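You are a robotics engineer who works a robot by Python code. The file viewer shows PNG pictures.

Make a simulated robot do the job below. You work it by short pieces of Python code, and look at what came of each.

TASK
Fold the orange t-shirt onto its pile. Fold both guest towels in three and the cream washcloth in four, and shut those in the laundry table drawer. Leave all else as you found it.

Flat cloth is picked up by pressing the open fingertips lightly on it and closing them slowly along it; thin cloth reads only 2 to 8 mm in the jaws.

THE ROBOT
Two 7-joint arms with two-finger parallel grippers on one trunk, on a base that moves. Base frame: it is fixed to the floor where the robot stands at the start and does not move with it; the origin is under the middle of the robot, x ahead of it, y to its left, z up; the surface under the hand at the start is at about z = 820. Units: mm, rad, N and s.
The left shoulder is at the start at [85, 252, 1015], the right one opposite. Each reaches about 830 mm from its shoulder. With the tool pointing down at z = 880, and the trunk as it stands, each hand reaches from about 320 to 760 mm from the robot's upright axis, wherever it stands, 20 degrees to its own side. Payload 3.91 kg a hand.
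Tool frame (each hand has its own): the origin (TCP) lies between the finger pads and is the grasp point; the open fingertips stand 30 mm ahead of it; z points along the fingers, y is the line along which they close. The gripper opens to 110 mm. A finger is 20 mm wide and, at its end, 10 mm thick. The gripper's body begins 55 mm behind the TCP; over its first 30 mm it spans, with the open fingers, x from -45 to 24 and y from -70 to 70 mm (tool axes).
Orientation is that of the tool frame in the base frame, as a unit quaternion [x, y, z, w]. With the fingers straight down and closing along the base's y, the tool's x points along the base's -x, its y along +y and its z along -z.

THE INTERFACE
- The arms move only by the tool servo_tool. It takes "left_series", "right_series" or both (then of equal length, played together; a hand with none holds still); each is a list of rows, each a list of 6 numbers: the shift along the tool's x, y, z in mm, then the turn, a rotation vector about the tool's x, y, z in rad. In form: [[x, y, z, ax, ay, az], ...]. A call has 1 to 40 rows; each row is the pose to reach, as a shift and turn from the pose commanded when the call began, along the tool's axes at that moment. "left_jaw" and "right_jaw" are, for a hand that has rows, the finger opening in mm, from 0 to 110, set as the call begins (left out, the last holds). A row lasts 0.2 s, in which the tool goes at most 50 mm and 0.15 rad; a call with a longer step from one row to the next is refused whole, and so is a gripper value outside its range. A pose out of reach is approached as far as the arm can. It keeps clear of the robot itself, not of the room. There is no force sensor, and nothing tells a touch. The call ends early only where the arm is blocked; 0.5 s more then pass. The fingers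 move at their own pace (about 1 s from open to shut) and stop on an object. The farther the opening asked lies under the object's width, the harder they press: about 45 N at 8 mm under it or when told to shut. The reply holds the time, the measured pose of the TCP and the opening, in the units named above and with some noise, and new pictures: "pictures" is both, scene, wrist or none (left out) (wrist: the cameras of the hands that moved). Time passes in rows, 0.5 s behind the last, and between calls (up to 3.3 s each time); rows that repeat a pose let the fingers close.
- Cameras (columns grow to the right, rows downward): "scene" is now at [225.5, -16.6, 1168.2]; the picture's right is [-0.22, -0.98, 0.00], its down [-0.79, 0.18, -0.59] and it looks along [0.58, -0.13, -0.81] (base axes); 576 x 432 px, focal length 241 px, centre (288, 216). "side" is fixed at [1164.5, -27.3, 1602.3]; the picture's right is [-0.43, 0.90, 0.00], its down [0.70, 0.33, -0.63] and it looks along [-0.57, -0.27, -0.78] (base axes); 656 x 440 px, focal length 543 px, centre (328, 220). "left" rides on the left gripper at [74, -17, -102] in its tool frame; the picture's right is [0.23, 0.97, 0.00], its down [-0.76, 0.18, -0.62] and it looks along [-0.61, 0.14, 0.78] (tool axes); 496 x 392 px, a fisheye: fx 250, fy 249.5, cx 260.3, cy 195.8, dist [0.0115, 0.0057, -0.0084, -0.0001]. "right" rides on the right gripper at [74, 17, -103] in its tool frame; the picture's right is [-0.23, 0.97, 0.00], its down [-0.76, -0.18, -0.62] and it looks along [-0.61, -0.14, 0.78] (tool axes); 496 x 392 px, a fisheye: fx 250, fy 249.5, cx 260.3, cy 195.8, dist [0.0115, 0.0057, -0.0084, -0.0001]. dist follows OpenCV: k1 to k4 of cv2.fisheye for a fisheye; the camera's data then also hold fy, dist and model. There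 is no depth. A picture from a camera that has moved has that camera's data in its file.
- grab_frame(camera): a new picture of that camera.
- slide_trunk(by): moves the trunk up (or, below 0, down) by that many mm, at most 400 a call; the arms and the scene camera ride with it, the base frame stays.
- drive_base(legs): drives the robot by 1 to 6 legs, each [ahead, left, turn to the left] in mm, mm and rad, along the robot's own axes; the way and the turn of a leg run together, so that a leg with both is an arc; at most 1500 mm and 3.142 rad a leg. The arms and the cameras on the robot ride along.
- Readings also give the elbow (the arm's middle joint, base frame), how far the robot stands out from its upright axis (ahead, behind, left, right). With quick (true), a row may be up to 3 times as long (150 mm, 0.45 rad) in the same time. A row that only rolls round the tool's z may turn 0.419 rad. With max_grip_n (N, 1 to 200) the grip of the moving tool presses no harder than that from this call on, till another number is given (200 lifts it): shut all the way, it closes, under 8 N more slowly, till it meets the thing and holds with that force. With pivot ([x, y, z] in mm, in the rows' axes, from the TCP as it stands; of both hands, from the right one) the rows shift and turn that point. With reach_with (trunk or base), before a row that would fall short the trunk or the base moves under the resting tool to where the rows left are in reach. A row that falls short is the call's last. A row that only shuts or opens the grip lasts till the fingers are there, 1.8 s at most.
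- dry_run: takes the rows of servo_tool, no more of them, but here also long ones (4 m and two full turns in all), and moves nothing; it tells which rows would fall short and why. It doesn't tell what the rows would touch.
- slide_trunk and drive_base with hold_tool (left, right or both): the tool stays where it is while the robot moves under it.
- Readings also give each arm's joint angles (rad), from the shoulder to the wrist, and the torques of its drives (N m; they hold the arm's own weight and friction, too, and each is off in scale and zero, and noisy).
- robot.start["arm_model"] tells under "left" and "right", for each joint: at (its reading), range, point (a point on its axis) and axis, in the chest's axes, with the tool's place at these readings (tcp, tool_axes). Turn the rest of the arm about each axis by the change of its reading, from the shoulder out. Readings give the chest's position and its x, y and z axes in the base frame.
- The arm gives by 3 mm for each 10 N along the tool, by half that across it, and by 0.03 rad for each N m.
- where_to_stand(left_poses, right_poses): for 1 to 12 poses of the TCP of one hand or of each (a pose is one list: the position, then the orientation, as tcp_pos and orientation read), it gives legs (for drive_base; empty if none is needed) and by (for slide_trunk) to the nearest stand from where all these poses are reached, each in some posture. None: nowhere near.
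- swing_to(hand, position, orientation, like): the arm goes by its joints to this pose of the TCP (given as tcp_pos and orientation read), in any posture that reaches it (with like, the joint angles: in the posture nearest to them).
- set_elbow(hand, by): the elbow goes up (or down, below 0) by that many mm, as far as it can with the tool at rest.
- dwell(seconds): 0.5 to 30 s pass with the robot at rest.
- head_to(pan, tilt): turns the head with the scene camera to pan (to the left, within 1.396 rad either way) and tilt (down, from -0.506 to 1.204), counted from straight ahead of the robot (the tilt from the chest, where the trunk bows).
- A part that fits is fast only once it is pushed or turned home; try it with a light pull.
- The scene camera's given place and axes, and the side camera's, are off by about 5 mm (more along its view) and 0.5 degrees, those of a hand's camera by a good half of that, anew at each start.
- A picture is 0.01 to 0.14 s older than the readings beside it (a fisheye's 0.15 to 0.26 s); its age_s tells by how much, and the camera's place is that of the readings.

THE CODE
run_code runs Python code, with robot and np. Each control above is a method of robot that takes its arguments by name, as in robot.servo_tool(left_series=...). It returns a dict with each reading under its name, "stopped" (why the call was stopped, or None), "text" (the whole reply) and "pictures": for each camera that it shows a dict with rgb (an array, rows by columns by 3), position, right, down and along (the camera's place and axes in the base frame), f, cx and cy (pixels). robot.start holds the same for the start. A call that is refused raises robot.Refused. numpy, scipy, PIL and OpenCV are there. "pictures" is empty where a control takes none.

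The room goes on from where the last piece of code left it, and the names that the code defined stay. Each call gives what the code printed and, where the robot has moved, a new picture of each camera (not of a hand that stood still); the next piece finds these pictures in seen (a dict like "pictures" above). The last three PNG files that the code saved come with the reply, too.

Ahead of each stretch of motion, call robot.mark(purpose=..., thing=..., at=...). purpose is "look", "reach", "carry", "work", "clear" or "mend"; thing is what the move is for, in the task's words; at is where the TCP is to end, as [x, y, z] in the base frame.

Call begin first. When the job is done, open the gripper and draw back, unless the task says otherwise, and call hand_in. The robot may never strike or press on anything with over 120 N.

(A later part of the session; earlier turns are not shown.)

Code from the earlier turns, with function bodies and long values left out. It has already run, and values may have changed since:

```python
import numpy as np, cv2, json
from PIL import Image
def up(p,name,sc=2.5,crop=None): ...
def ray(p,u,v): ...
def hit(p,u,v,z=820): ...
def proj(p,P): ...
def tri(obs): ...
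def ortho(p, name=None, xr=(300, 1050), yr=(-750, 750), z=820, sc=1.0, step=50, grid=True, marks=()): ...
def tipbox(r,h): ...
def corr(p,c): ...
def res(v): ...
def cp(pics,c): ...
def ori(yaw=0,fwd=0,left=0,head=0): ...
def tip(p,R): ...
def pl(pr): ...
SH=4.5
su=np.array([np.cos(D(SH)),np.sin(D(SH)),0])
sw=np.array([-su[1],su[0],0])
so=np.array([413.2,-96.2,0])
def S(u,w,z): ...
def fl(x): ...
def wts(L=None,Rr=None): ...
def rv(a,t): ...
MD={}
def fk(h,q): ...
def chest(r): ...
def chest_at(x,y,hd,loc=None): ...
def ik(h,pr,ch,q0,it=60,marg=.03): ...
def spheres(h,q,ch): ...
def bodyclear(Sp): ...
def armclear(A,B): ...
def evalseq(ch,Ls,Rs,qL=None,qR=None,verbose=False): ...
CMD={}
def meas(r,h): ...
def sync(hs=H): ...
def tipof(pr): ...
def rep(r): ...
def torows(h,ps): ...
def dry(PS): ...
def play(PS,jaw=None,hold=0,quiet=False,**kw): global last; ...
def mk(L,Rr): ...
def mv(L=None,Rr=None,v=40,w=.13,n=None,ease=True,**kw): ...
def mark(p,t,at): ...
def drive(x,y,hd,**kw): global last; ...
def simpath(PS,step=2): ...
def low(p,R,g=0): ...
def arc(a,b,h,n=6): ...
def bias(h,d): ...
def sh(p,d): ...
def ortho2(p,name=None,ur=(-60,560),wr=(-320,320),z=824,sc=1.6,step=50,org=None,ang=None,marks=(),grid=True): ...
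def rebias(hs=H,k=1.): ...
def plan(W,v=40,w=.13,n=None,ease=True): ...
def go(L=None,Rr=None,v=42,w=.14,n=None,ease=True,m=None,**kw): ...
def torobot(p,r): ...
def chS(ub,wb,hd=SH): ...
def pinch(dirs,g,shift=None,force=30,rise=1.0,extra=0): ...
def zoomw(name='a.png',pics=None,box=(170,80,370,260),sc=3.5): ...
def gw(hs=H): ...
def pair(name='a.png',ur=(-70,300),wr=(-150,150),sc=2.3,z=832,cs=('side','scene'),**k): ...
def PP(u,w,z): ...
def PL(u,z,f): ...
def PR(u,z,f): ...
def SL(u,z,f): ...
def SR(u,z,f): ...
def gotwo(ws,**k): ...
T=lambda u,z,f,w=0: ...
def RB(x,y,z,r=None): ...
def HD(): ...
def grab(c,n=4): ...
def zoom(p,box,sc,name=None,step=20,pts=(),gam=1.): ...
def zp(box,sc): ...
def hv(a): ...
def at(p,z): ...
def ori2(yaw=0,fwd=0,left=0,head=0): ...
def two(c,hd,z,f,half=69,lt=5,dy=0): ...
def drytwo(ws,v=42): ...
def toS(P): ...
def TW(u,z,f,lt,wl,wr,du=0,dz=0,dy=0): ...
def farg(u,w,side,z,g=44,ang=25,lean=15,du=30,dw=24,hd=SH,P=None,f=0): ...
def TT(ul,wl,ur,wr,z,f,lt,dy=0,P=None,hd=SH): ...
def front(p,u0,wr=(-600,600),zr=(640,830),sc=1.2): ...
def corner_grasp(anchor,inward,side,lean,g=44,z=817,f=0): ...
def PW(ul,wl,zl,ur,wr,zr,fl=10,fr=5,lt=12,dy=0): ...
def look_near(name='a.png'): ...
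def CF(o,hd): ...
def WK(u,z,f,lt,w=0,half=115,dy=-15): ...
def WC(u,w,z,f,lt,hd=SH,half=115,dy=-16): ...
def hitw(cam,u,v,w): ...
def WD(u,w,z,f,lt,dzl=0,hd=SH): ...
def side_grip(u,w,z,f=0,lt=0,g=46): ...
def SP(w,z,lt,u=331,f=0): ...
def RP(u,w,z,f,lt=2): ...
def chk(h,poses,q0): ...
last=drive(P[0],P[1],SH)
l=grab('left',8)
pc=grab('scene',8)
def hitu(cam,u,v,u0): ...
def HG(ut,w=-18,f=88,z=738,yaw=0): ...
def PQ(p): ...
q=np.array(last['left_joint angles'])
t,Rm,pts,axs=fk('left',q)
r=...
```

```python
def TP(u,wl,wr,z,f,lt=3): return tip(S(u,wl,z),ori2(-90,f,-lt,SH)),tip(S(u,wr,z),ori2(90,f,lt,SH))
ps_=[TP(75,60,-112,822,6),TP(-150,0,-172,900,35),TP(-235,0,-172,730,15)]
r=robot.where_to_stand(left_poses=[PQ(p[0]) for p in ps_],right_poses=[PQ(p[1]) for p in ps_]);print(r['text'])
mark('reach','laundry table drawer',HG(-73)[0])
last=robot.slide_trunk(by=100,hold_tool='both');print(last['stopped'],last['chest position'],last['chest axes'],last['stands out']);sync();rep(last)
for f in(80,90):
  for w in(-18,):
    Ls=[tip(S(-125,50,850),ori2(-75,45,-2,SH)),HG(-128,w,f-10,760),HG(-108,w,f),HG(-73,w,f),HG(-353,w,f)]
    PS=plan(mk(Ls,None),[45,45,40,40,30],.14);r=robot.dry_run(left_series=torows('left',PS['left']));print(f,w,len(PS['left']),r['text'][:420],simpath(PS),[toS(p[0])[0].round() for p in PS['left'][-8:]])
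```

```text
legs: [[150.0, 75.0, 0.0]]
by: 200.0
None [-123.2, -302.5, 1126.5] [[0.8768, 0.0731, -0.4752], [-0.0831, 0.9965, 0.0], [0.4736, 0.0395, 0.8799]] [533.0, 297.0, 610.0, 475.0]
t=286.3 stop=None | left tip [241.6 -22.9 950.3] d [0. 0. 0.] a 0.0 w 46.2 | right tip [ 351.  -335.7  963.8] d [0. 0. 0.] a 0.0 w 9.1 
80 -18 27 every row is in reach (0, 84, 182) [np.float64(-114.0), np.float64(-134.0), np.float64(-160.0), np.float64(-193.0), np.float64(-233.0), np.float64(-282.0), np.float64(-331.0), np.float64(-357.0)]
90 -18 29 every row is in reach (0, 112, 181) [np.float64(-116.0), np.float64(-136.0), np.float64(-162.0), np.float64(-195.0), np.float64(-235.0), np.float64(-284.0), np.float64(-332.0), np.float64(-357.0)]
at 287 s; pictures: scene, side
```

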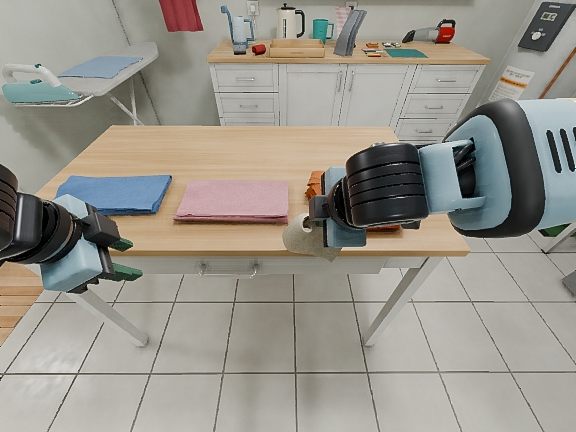

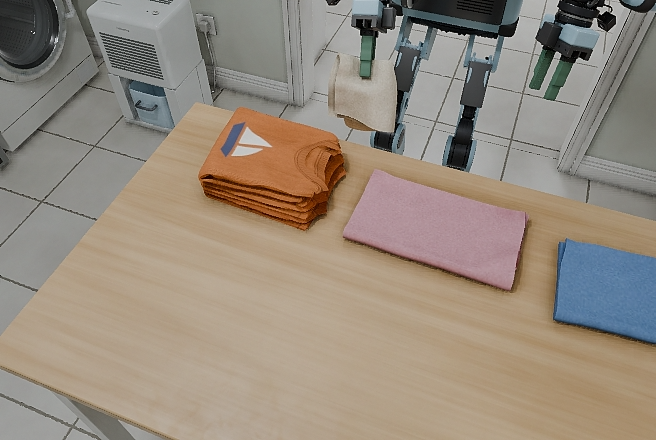

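```python
last=go([tip(S(-125,50,850),ori2(-75,45,-2,SH)),HG(-132,-18,78,760),HG(-114,-18,86)],None,v=[45,45,25],m=('reach','laundry table drawer'),jaw={'left':46})
l=grab('left',4);pc=grab('scene',4)
pts=[S(-73,w,737.5) for w in(52,17,-18,-53,-89)]+[S(-39,51,739),S(-39,-88,739)]
im=l['rgb'].copy();im=cv2.resize(im,None,fx=2.6,fy=2.6,interpolation=cv2.INTER_CUBIC)
for p in proj(l,np.array(pts)): cv2.circle(im,(int((p[0]+.5)*2.6),int((p[1]+.5)*2.6)),4,(255,0,0),1)
Image.fromarray(im).save('a.png')
```

```text
t=289.7 stop=None | left tip [ 324.5 -120.1  736.3] d [-2.3  0.9  0.1] a 0.2 w 46.2 | right tip [ 351.6 -336.1  965.4] d [ 0.6 -0.4  1.6] a 0.2 w 9.1
at 290 s; pictures: scene, left, side, a.png
```

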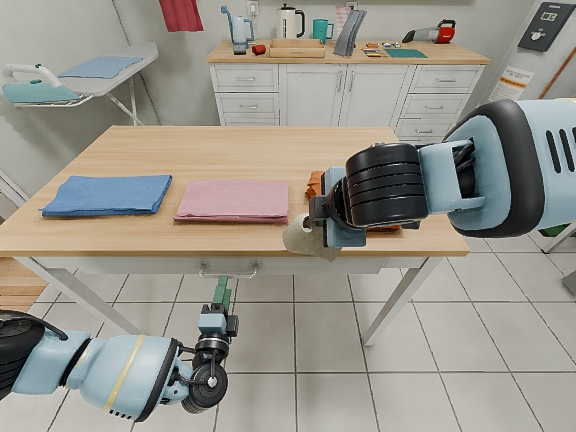

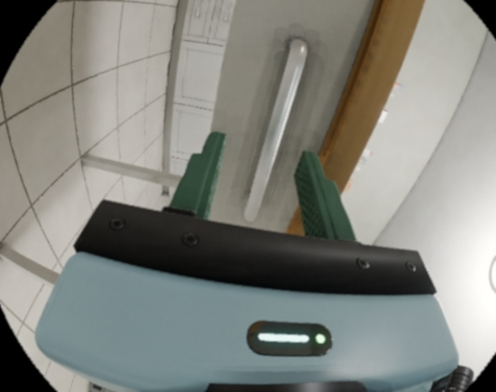

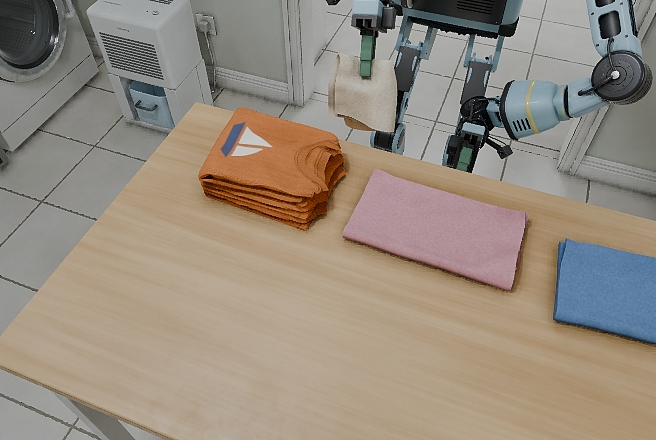

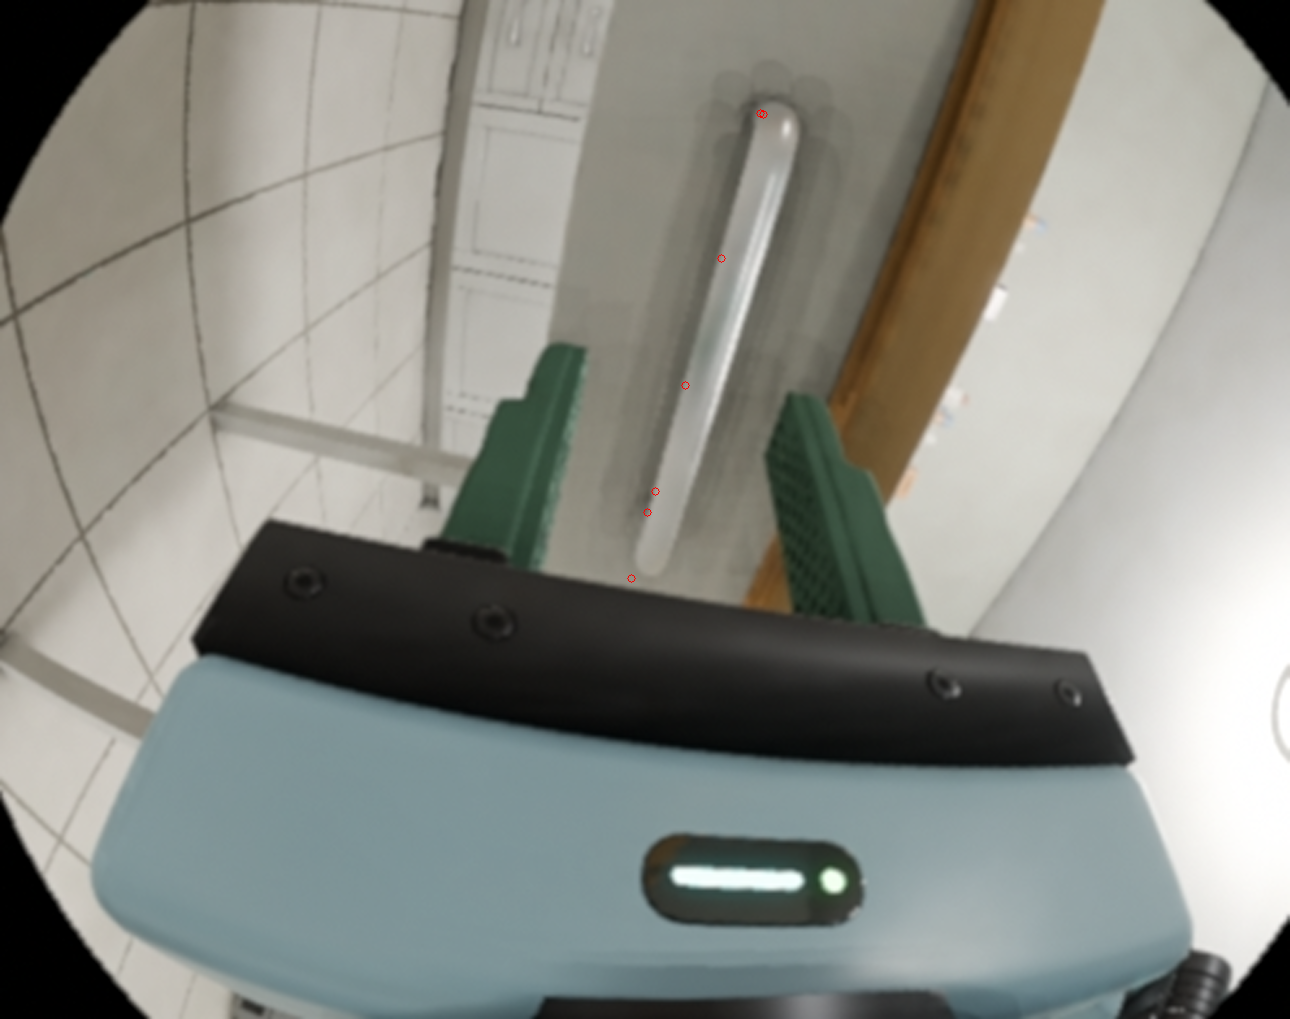

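```python
print([hitu(l,575/2.6,200/2.6,-39),hitu(l,915/2.6,170/2.6,-39),hitu(l,706/2.6,390/2.6,-73)])
ZB=742.5
last=go([HG(-73,-18,88,ZB)],None,v=18,m=('reach','laundry table drawer'))
last=mv([CMD['left']],None,n=1,jaw=0,max_grip_n=45)
w0=gw(['left'])
last=go([HG(-293,-18,88,ZB)],None,v=26,m=('work','laundry table drawer'))
print(last['left_joint torques'])
pc=grab('scene',4);zoom(pc,(40,200,480,400),3.2,'a.png')
```

```text
[array([-39. ,  14.7, 695.9]), array([-39. ,  49.5, 784.6]), array([-73. , -18.2, 743.3])]
t=291.1 stop=None | left tip [ 370.5 -116.3  741. ] d [ 2.7  1.4 -0.5] a 0.3 w 46.2 | right tip [ 351.6 -336.2  965.2] d [ 0.6 -0.5  1.4] a 0.2 w 9.1 
t=291.8 stop=None | left tip [ 370.6 -116.4  741.2] d [ 2.8  1.3 -0.3] a 0.3 w 9.6 | right tip [ 351.6 -336.2  965.3] d [ 0.6 -0.5  1.5] a 0.2 w 9.1 
t=294.2 stop=None | left tip [ 148.6 -132.3  740.5] d [ 0.2  2.6 -1. ] a 0.4 w 9.5 | right tip [ 352.  -336.3  965.2] d [ 1.  -0.5  1.4] a 0.1 w 9.1 
[2.04, 4.43, 2.52, 6.37, -3.88, -1.33, -0.08]
at 295 s; pictures: scene, left, side, a.png
```

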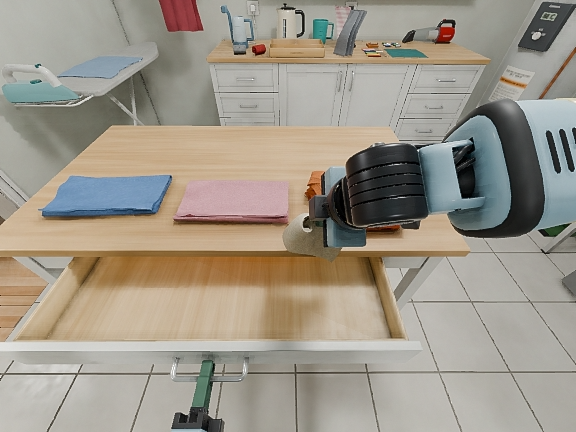

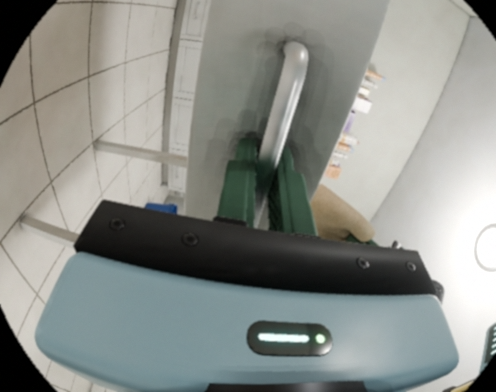

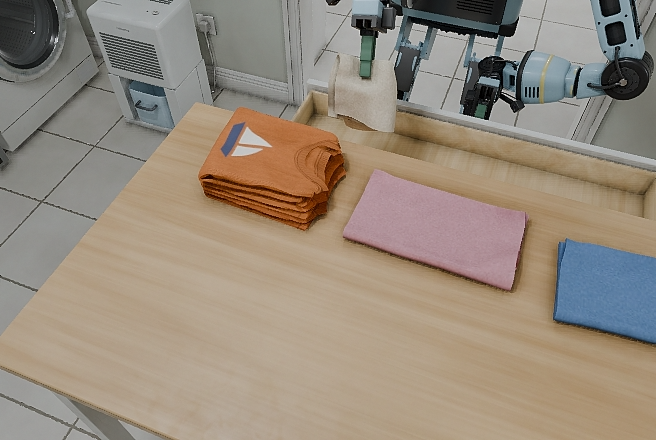

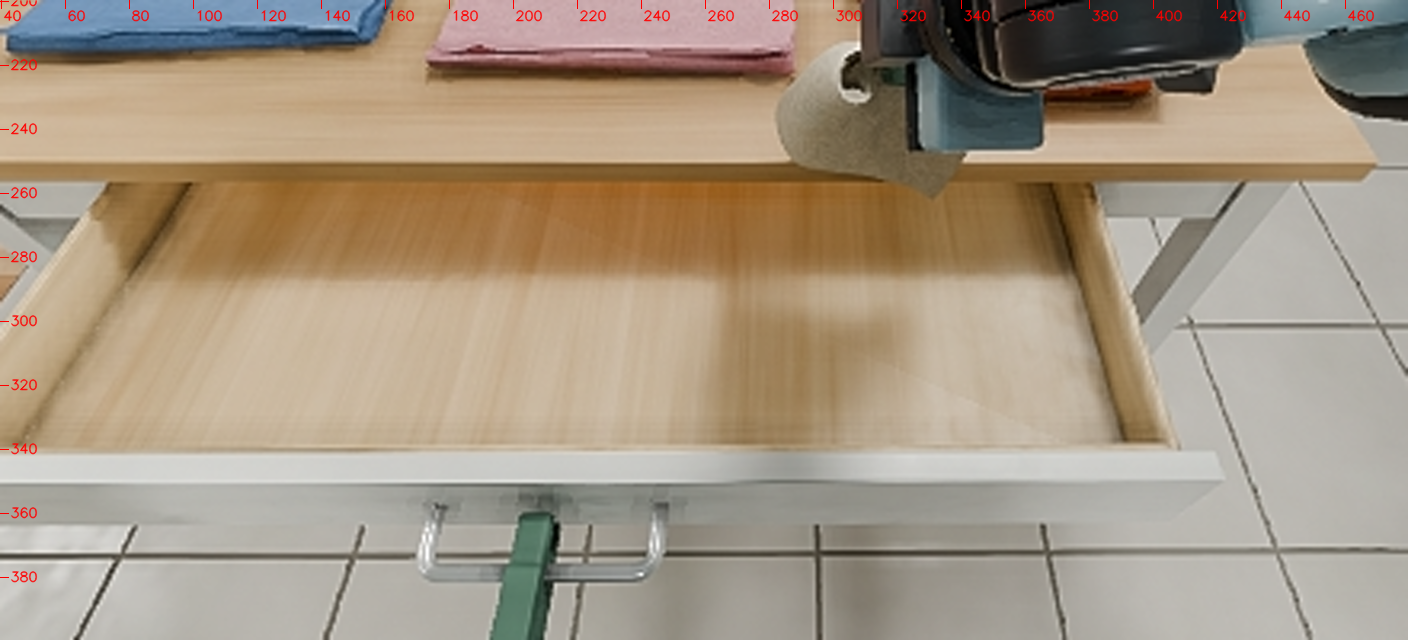

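```python
ps=grab('side',8);pc=grab('scene',8)
zoom(ps,(295,70,425,150),9,'a.png');zoom(ps,(556,130,656,230),8,'b.png');zoom(pc,(340,245,440,370),7,'c.png')
```

```text
at 295 s; pictures: a.png, b.png, c.png
```

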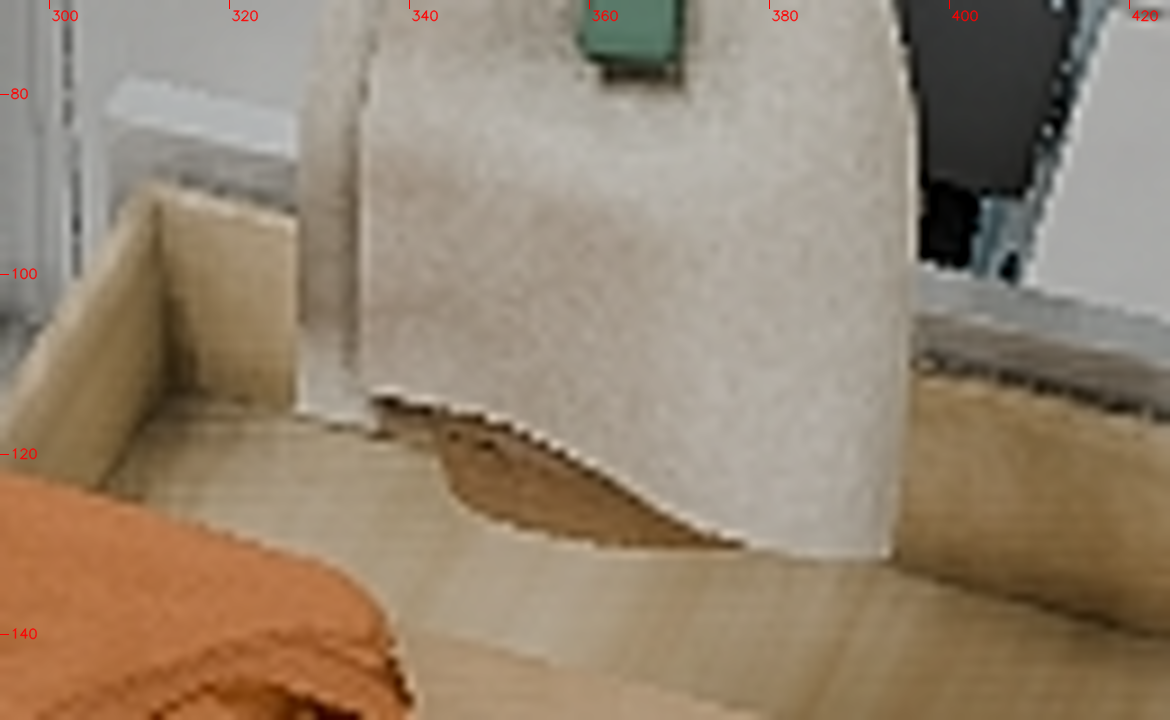

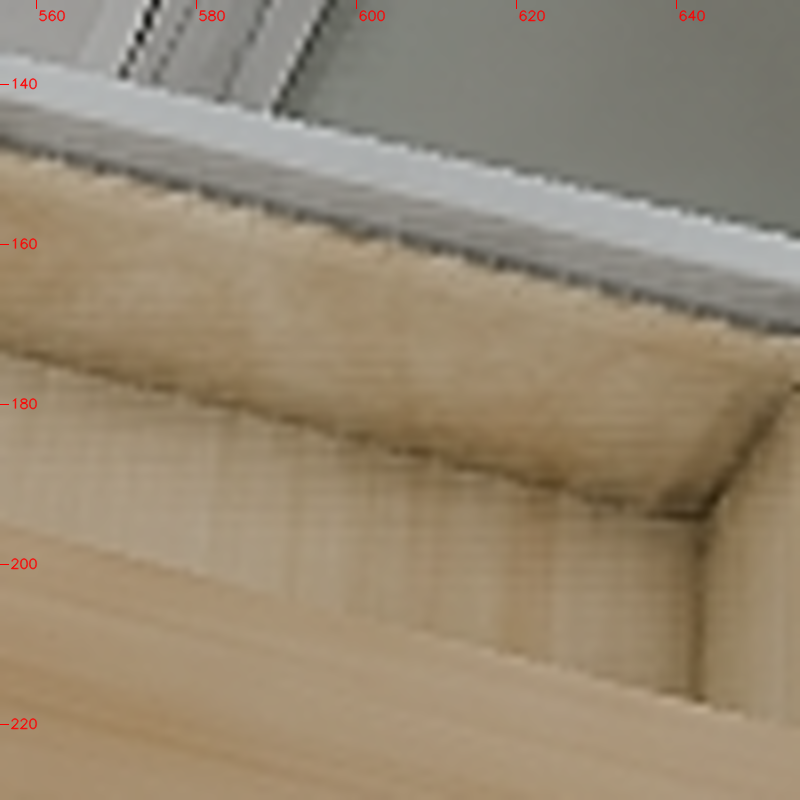

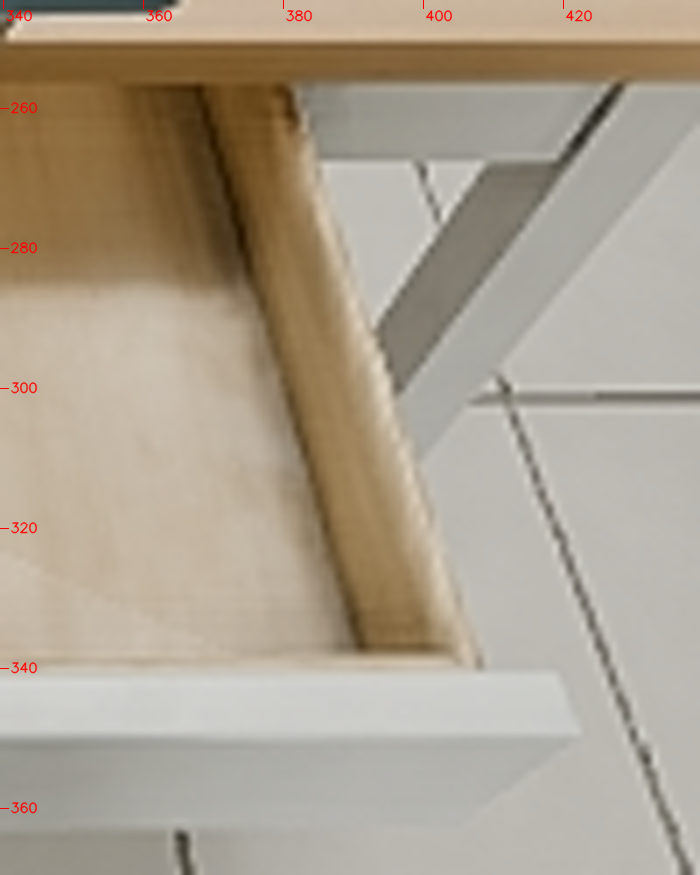

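```python
for nm,obs in [('inner top corner R',[(pc,404,337.8),(ps,312,91.5)]),('front top rear R',[(pc,419,340.5),(ps,306,82.5)]),('front top front R',[(pc,422.5,349.5),(ps,309,77.8)])]:
    t=tri(obs);print(nm,toS(t[0]).round(1),t[1])
for z in(700,710,720):
    print(z,'side R floor corner',toS(hit(ps,314,113.5,z)).round(),'L',toS(hit(ps,643,194,z)).round(),'scene R floor edge',toS(hit(pc,391,337,z)).round(),toS(hit(pc,368,257,z)).round(),'L edge',toS(hit(pc,44,338,z)).round(),toS(hit(pc,98,257,z)).round())
```

```text
inner top corner R [-231.1 -409.   769.8] [0.4, 0.4]
front top rear R [-241.  -429.   784.7] [0.5, 0.5]
front top front R [-257.7 -428.   787.2] [0.7, 0.7]
700 side R floor corner [-234. -407.  700.] L [-237.  372.  700.] scene R floor edge [-208. -411.  700.] [  14. -411.  700.] L edge [-207.  382.  700.] [ 15. 380. 700.]
710 side R floor corner [-223. -403.  710.] L [-226.  368.  710.] scene R floor edge [-211. -407.  710.] [   7. -407.  710.] L edge [-210.  373.  710.] [  8. 371. 710.]
720 side R floor corner [-212. -398.  720.] L [-215.  364.  720.] scene R floor edge [-214. -403.  720.] [  -0. -403.  720.] L edge [-213.  364.  720.] [  1. 361. 720.]
at 295 s; pictures: none, as the robot has not moved
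```

```python
last=go([HG(-358,-18,88,ZB)],None,v=14,m=('work','laundry table drawer'))
print(last['left_joint torques'])
w1=gw(['left'])
Image.fromarray(np.hstack([cv2.resize(w['left']['rgb'][20:260,170:370],None,fx=3,fy=3,interpolation=cv2.INTER_CUBIC) for w in(w0,w1)])).save('b.png')
ps=grab('side',4);pc=grab('scene',4)
Image.fromarray(np.hstack([ortho2(p,None,ur=(-420,0),wr=(-480,120),z=786,sc=1.3) for p in(ps,pc)])).save('a.png')
```

```text
t=296.5 stop=None | left tip [  85.5 -137.2  741.6] d [1.9 2.8 0.1] a 0.4 w 9.5 | right tip [ 352.  -336.1  965. ] d [ 1.  -0.3  1.2] a 0.2 w 9.0 
[-1.63, 2.68, -0.16, 5.91, -2.78, -0.47, -0.05]
at 297 s; pictures: scene, left, side, b.png, a.png
```

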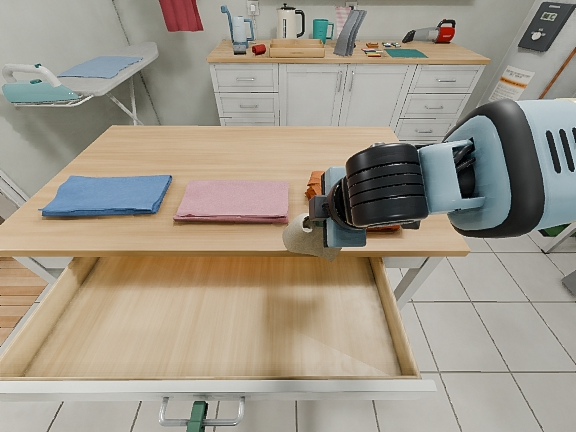

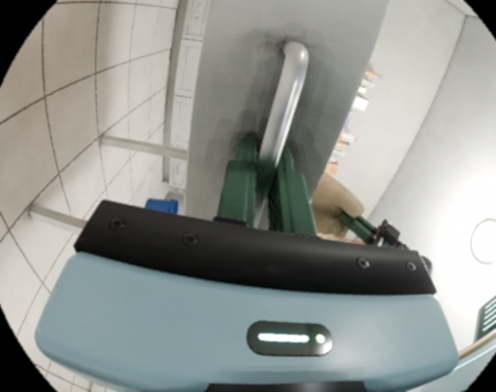

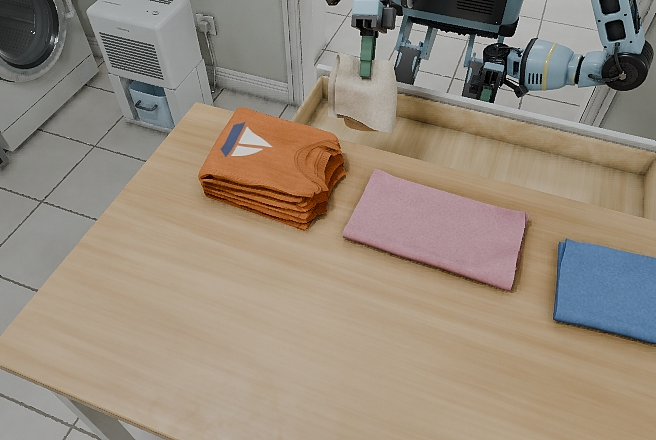

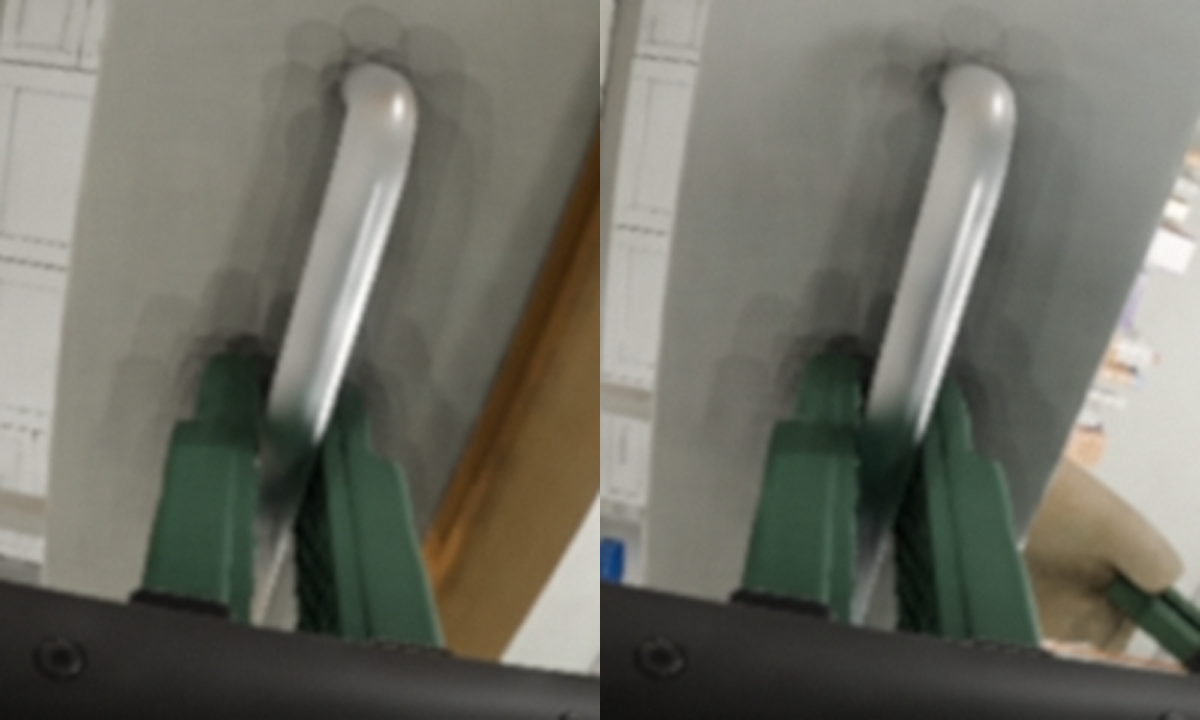

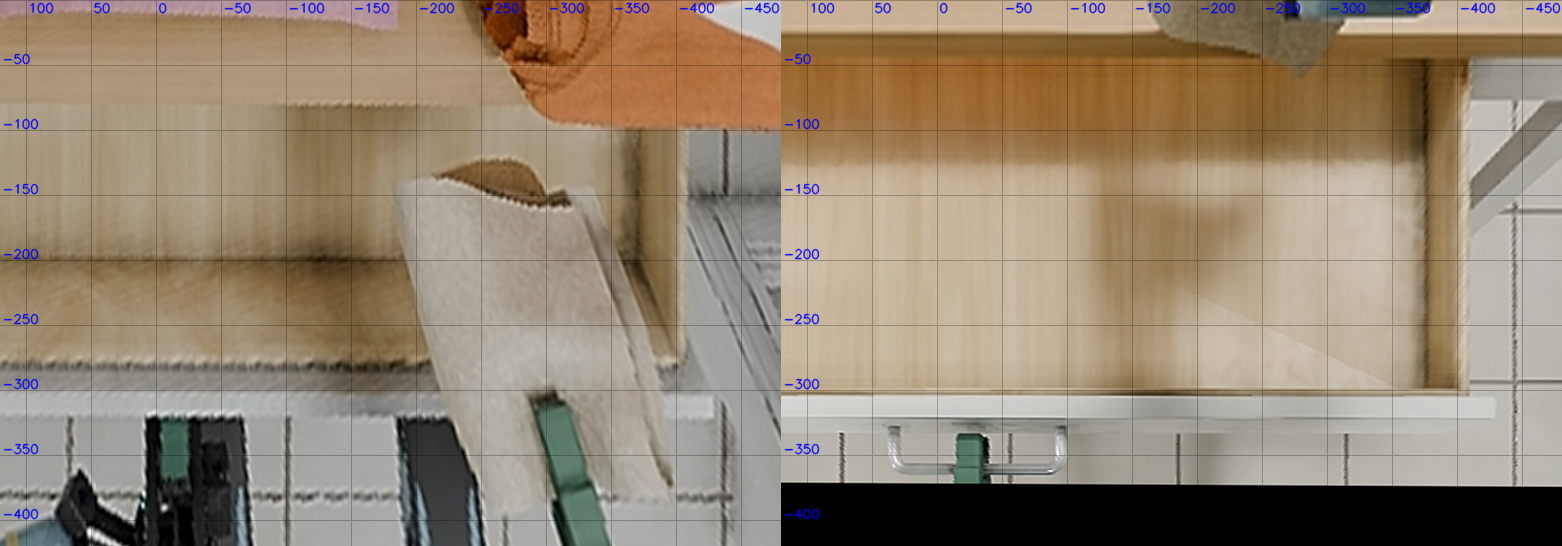

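```python
OPEN=283
def boxes():
    return {'panel':((-39-OPEN,-21-OPEN),(-430,394),(696,787)),'fwall':((-21-OPEN,-11-OPEN),(-418,382),(700,770)),'rwall':((-21-OPEN,300),(-418,-408),(700,770)),'lwall':((-21-OPEN,300),(372,382),(700,770)),
      'floor':((-21-OPEN,300),(-418,382),(696,706)),'top':((-48,600),(-620,580),(789,820)),'bar':((-79-OPEN,-67-OPEN),(-95,58),(736,749)),'pile':((0,215),(-470,-222),(820,892))}
def gpts(g,h):
    P=[]
    for s_ in(-1,1):
        for z in np.linspace(30,-55,10):
            t=10 if z>8 else 18
            P+=[[x,s_*(g/2+y),z] for x in(-10,10) for y in(0,t)]
    for z in(-55,-70,-85,-100):
        P+=[[x,y,z] for x in(-45,-10,24) for y in np.linspace(-70,70,9)]
    cy=17 if h=='right' else -17
    P+=[[74+a,cy+b,-102+c] for a in(-18,18) for b in(-18,18) for c in(-18,14)]
    for z in(-120,-150,-190,-230): P+=[[58*np.cos(a),58*np.sin(a),z] for a in np.arange(0,6.28,.5)]
    return np.array(P,float)
def clr(poses,g,h,skip=()):
    out={}
    for p,R in poses:
        X=p+R.apply(gpts(g,h));Q=np.c_[(X-so)@su,(X-so)@sw,X[:,2]]
        for k,b in boxes().items():
            if k in skip: continue
            lo=np.array([a[0] for a in b]);hi=np.array([a[1] for a in b]);e=np.maximum(lo-Q,Q-hi)
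            d=np.where((e<0).all(1),e.max(1),np.linalg.norm(np.maximum(e,0),axis=1)).min();out[k]=min(out.get(k,1e9),d)
    return {k:round(v) for k,v in out.items() if v<40}
def RP(u,w,z,f,lt=2): return tip(S(u,w,z),ori2(90,f,lt,SH))
Wa=[RP(-128,-300,905,46,5),RP(-135,-325,822,54,2)]
Wb=[RP(-150,-325,782,52),RP(-172,-325,752,38),RP(-186,-325,729,20)]
Wc=[RP(-192,-325,731,17),RP(-208,-325,738,12)]
PS=plan(mk(None,Wa+Wb+Wc),25,.14);print(robot.dry_run(right_series=torows('right',PS['right']))['text'][:300],clr(plan(mk(None,Wa+Wb),15,.1)['right'],10,'right'),clr(Wb[-1:]+Wc,56,'right'))
last=go(None,Wa,v=36,m=('carry','cream washcloth'))
r=grab('right',2);pc=grab('scene',2);ps=grab('side',2)
zoom(r,(130,0,430,230),3.5,'a.png');zoom(pc,(290,230,420,360),7,'b.png');zoom(ps,(280,60,420,170),7,'c.png')
```

```text
every row is in reach {'panel': 13, 'fwall': 14, 'floor': 18} {'panel': 21, 'fwall': 19, 'floor': 10}
t=298.3 stop=None | left tip [  85.1 -137.2  741.6] d [1.5 2.8 0.1] a 0.4 w 9.5 | right tip [ 303.9 -428.5  822.4] d [-0.3  2.3  0.3] a 0.3 w 9.0
at 299 s; pictures: scene, right, side, a.png, b.png, c.png
```

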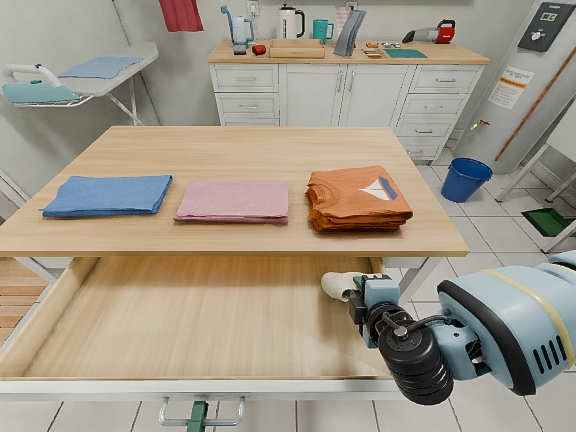

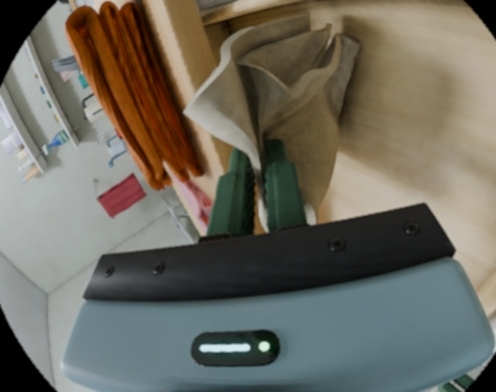

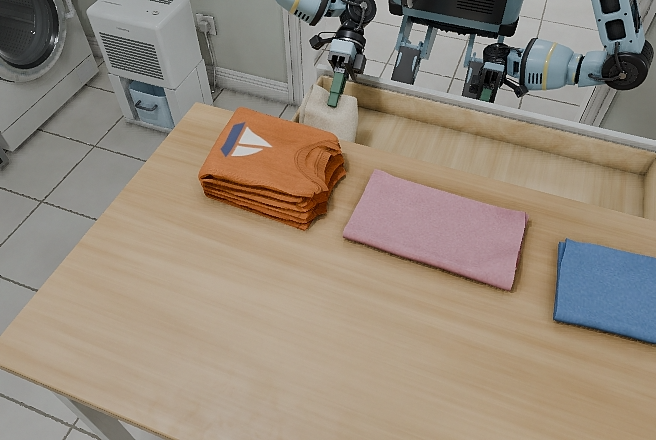

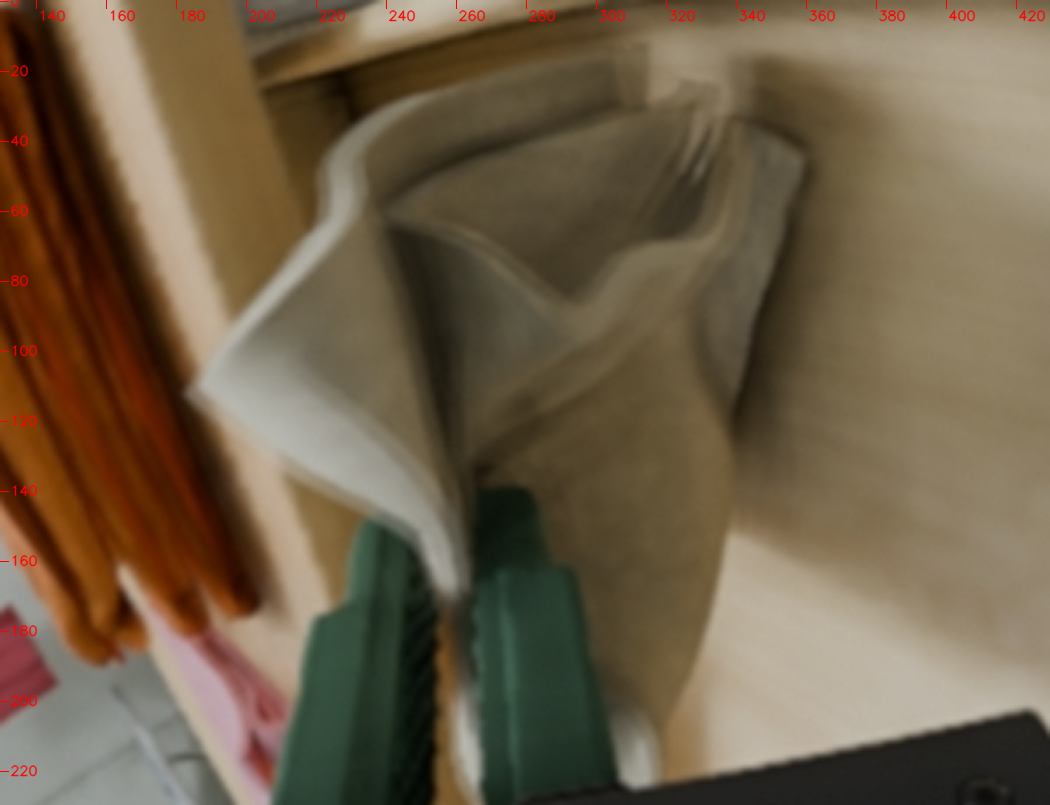

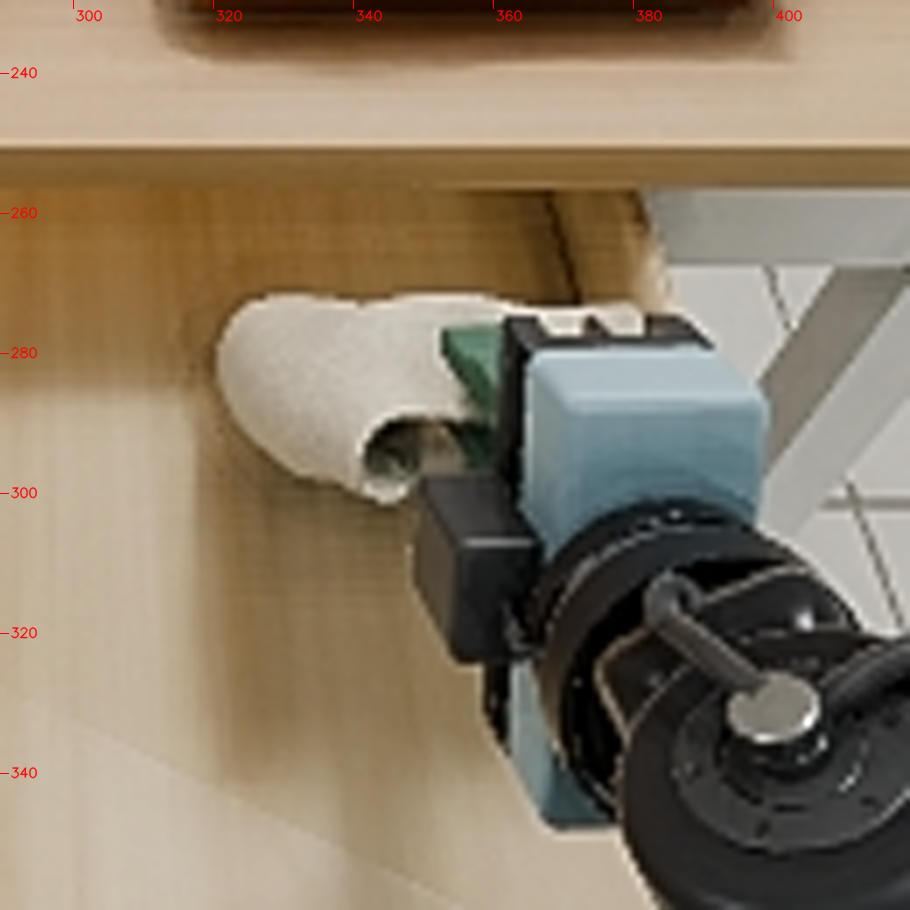

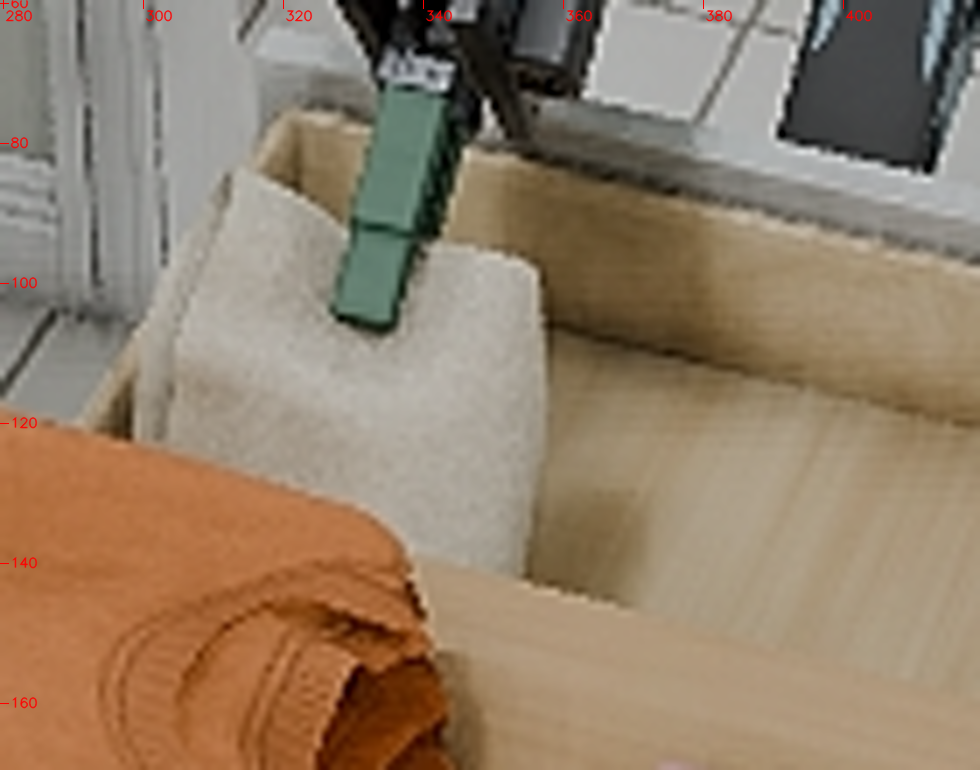

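```python
r=grab('right',1);zoom(r,(260,0,400,140),7,'a.png',gam=.8)
print(toS(r['position']).round())
for nm,p in [('lowest',(358,43)),('2nd',(335,25)),('3rd',(312,14)),('spine-ish',(338,120))]:
    print(nm,[toS(hit(r,*p,z)).round() for z in(715,730,745,760)])
```

```text
[-249. -402.  882.]
lowest [array([-138., -373.,  715.]), array([-148., -375.,  730.]), array([-158., -378.,  745.]), array([-168., -380.,  760.])]
2nd [array([-118., -387.,  715.]), array([-130., -388.,  730.]), array([-142., -390.,  745.]), array([-153., -391.,  760.])]
3rd [array([ -96., -398.,  715.]), array([-110., -398.,  730.]), array([-123., -398.,  745.]), array([-137., -399.,  760.])]
spine-ish [array([-110., -300.,  715.]), array([-122., -309.,  730.]), array([-135., -318.,  745.]), array([-147., -327.,  760.])]
at 299 s; pictures: a.png
```

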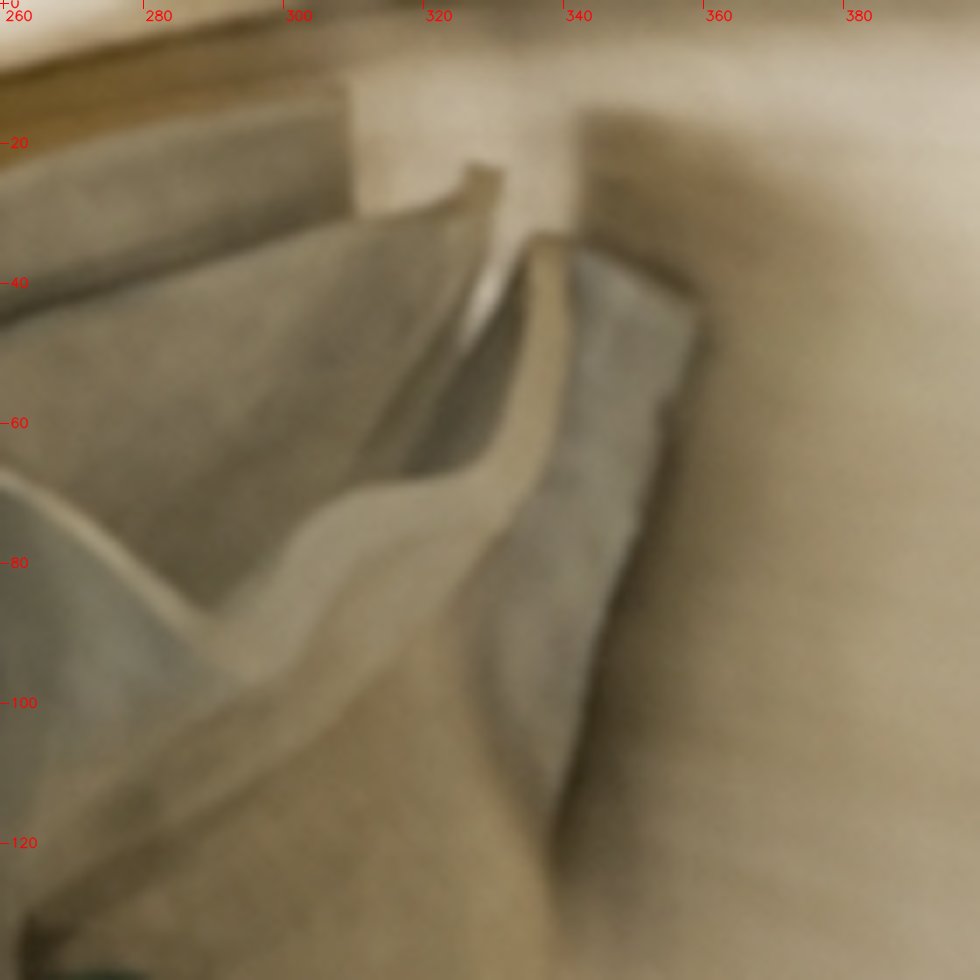

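```python
def RQ(u,w,z,f,hd,lt=0): return tip(S(u,w,z),ori2(90,f,lt,SH+hd))
Wa=[RQ(-152,-300,858,52,14),RQ(-172,-205,868,47,55),RQ(-175,-105,858,45,90)]
Wb=[RQ(-175,w,z,f,90) for w,z,f in[(-148,843,45),(-194,828,45),(-237,810,44),(-274,787,41),(-305,762,36),(-329,741,31),(-341,729,27)]]
Wc=[RQ(-175,-346,731,24,90),RQ(-175,-360,740,18,90),RQ(-175,-350,800,14,90)]
PS=plan(mk(None,Wa+Wb+Wc),40,.14);print(len(PS['right']),robot.dry_run(right_series=torows('right',PS['right']))['text'][:300],simpath(PS),clr(plan(mk(None,Wa+Wb),15,.1)['right'],10,'right'),clr(Wb[-1:]+Wc,50,'right'))
last=go(None,Wa,v=36,m=('mend','cream washcloth'))
r=grab('right',1);pc=grab('scene',1);ps=grab('side',1)
zoom(r,(130,0,430,230),3.5,'a.png');zoom(pc,(200,220,360,360),6,'b.png');zoom(ps,(350,60,490,190),7,'c.png')
```

```text
22 every row is in reach (9, 103, 204) {'rwall': 14, 'floor': 16, 'top': 35} {'rwall': -5, 'floor': 7, 'top': 35}
t=302.7 stop=None | left tip [  84.7 -135.9  741.4] d [ 1.1  4.1 -0.1] a 0.4 w 9.5 | right tip [ 249.  -216.7  859.8] d [ 2.  -1.9  1.9] a 0.4 w 8.6
at 303 s; pictures: scene, right, side, a.png, b.png, c.png
```

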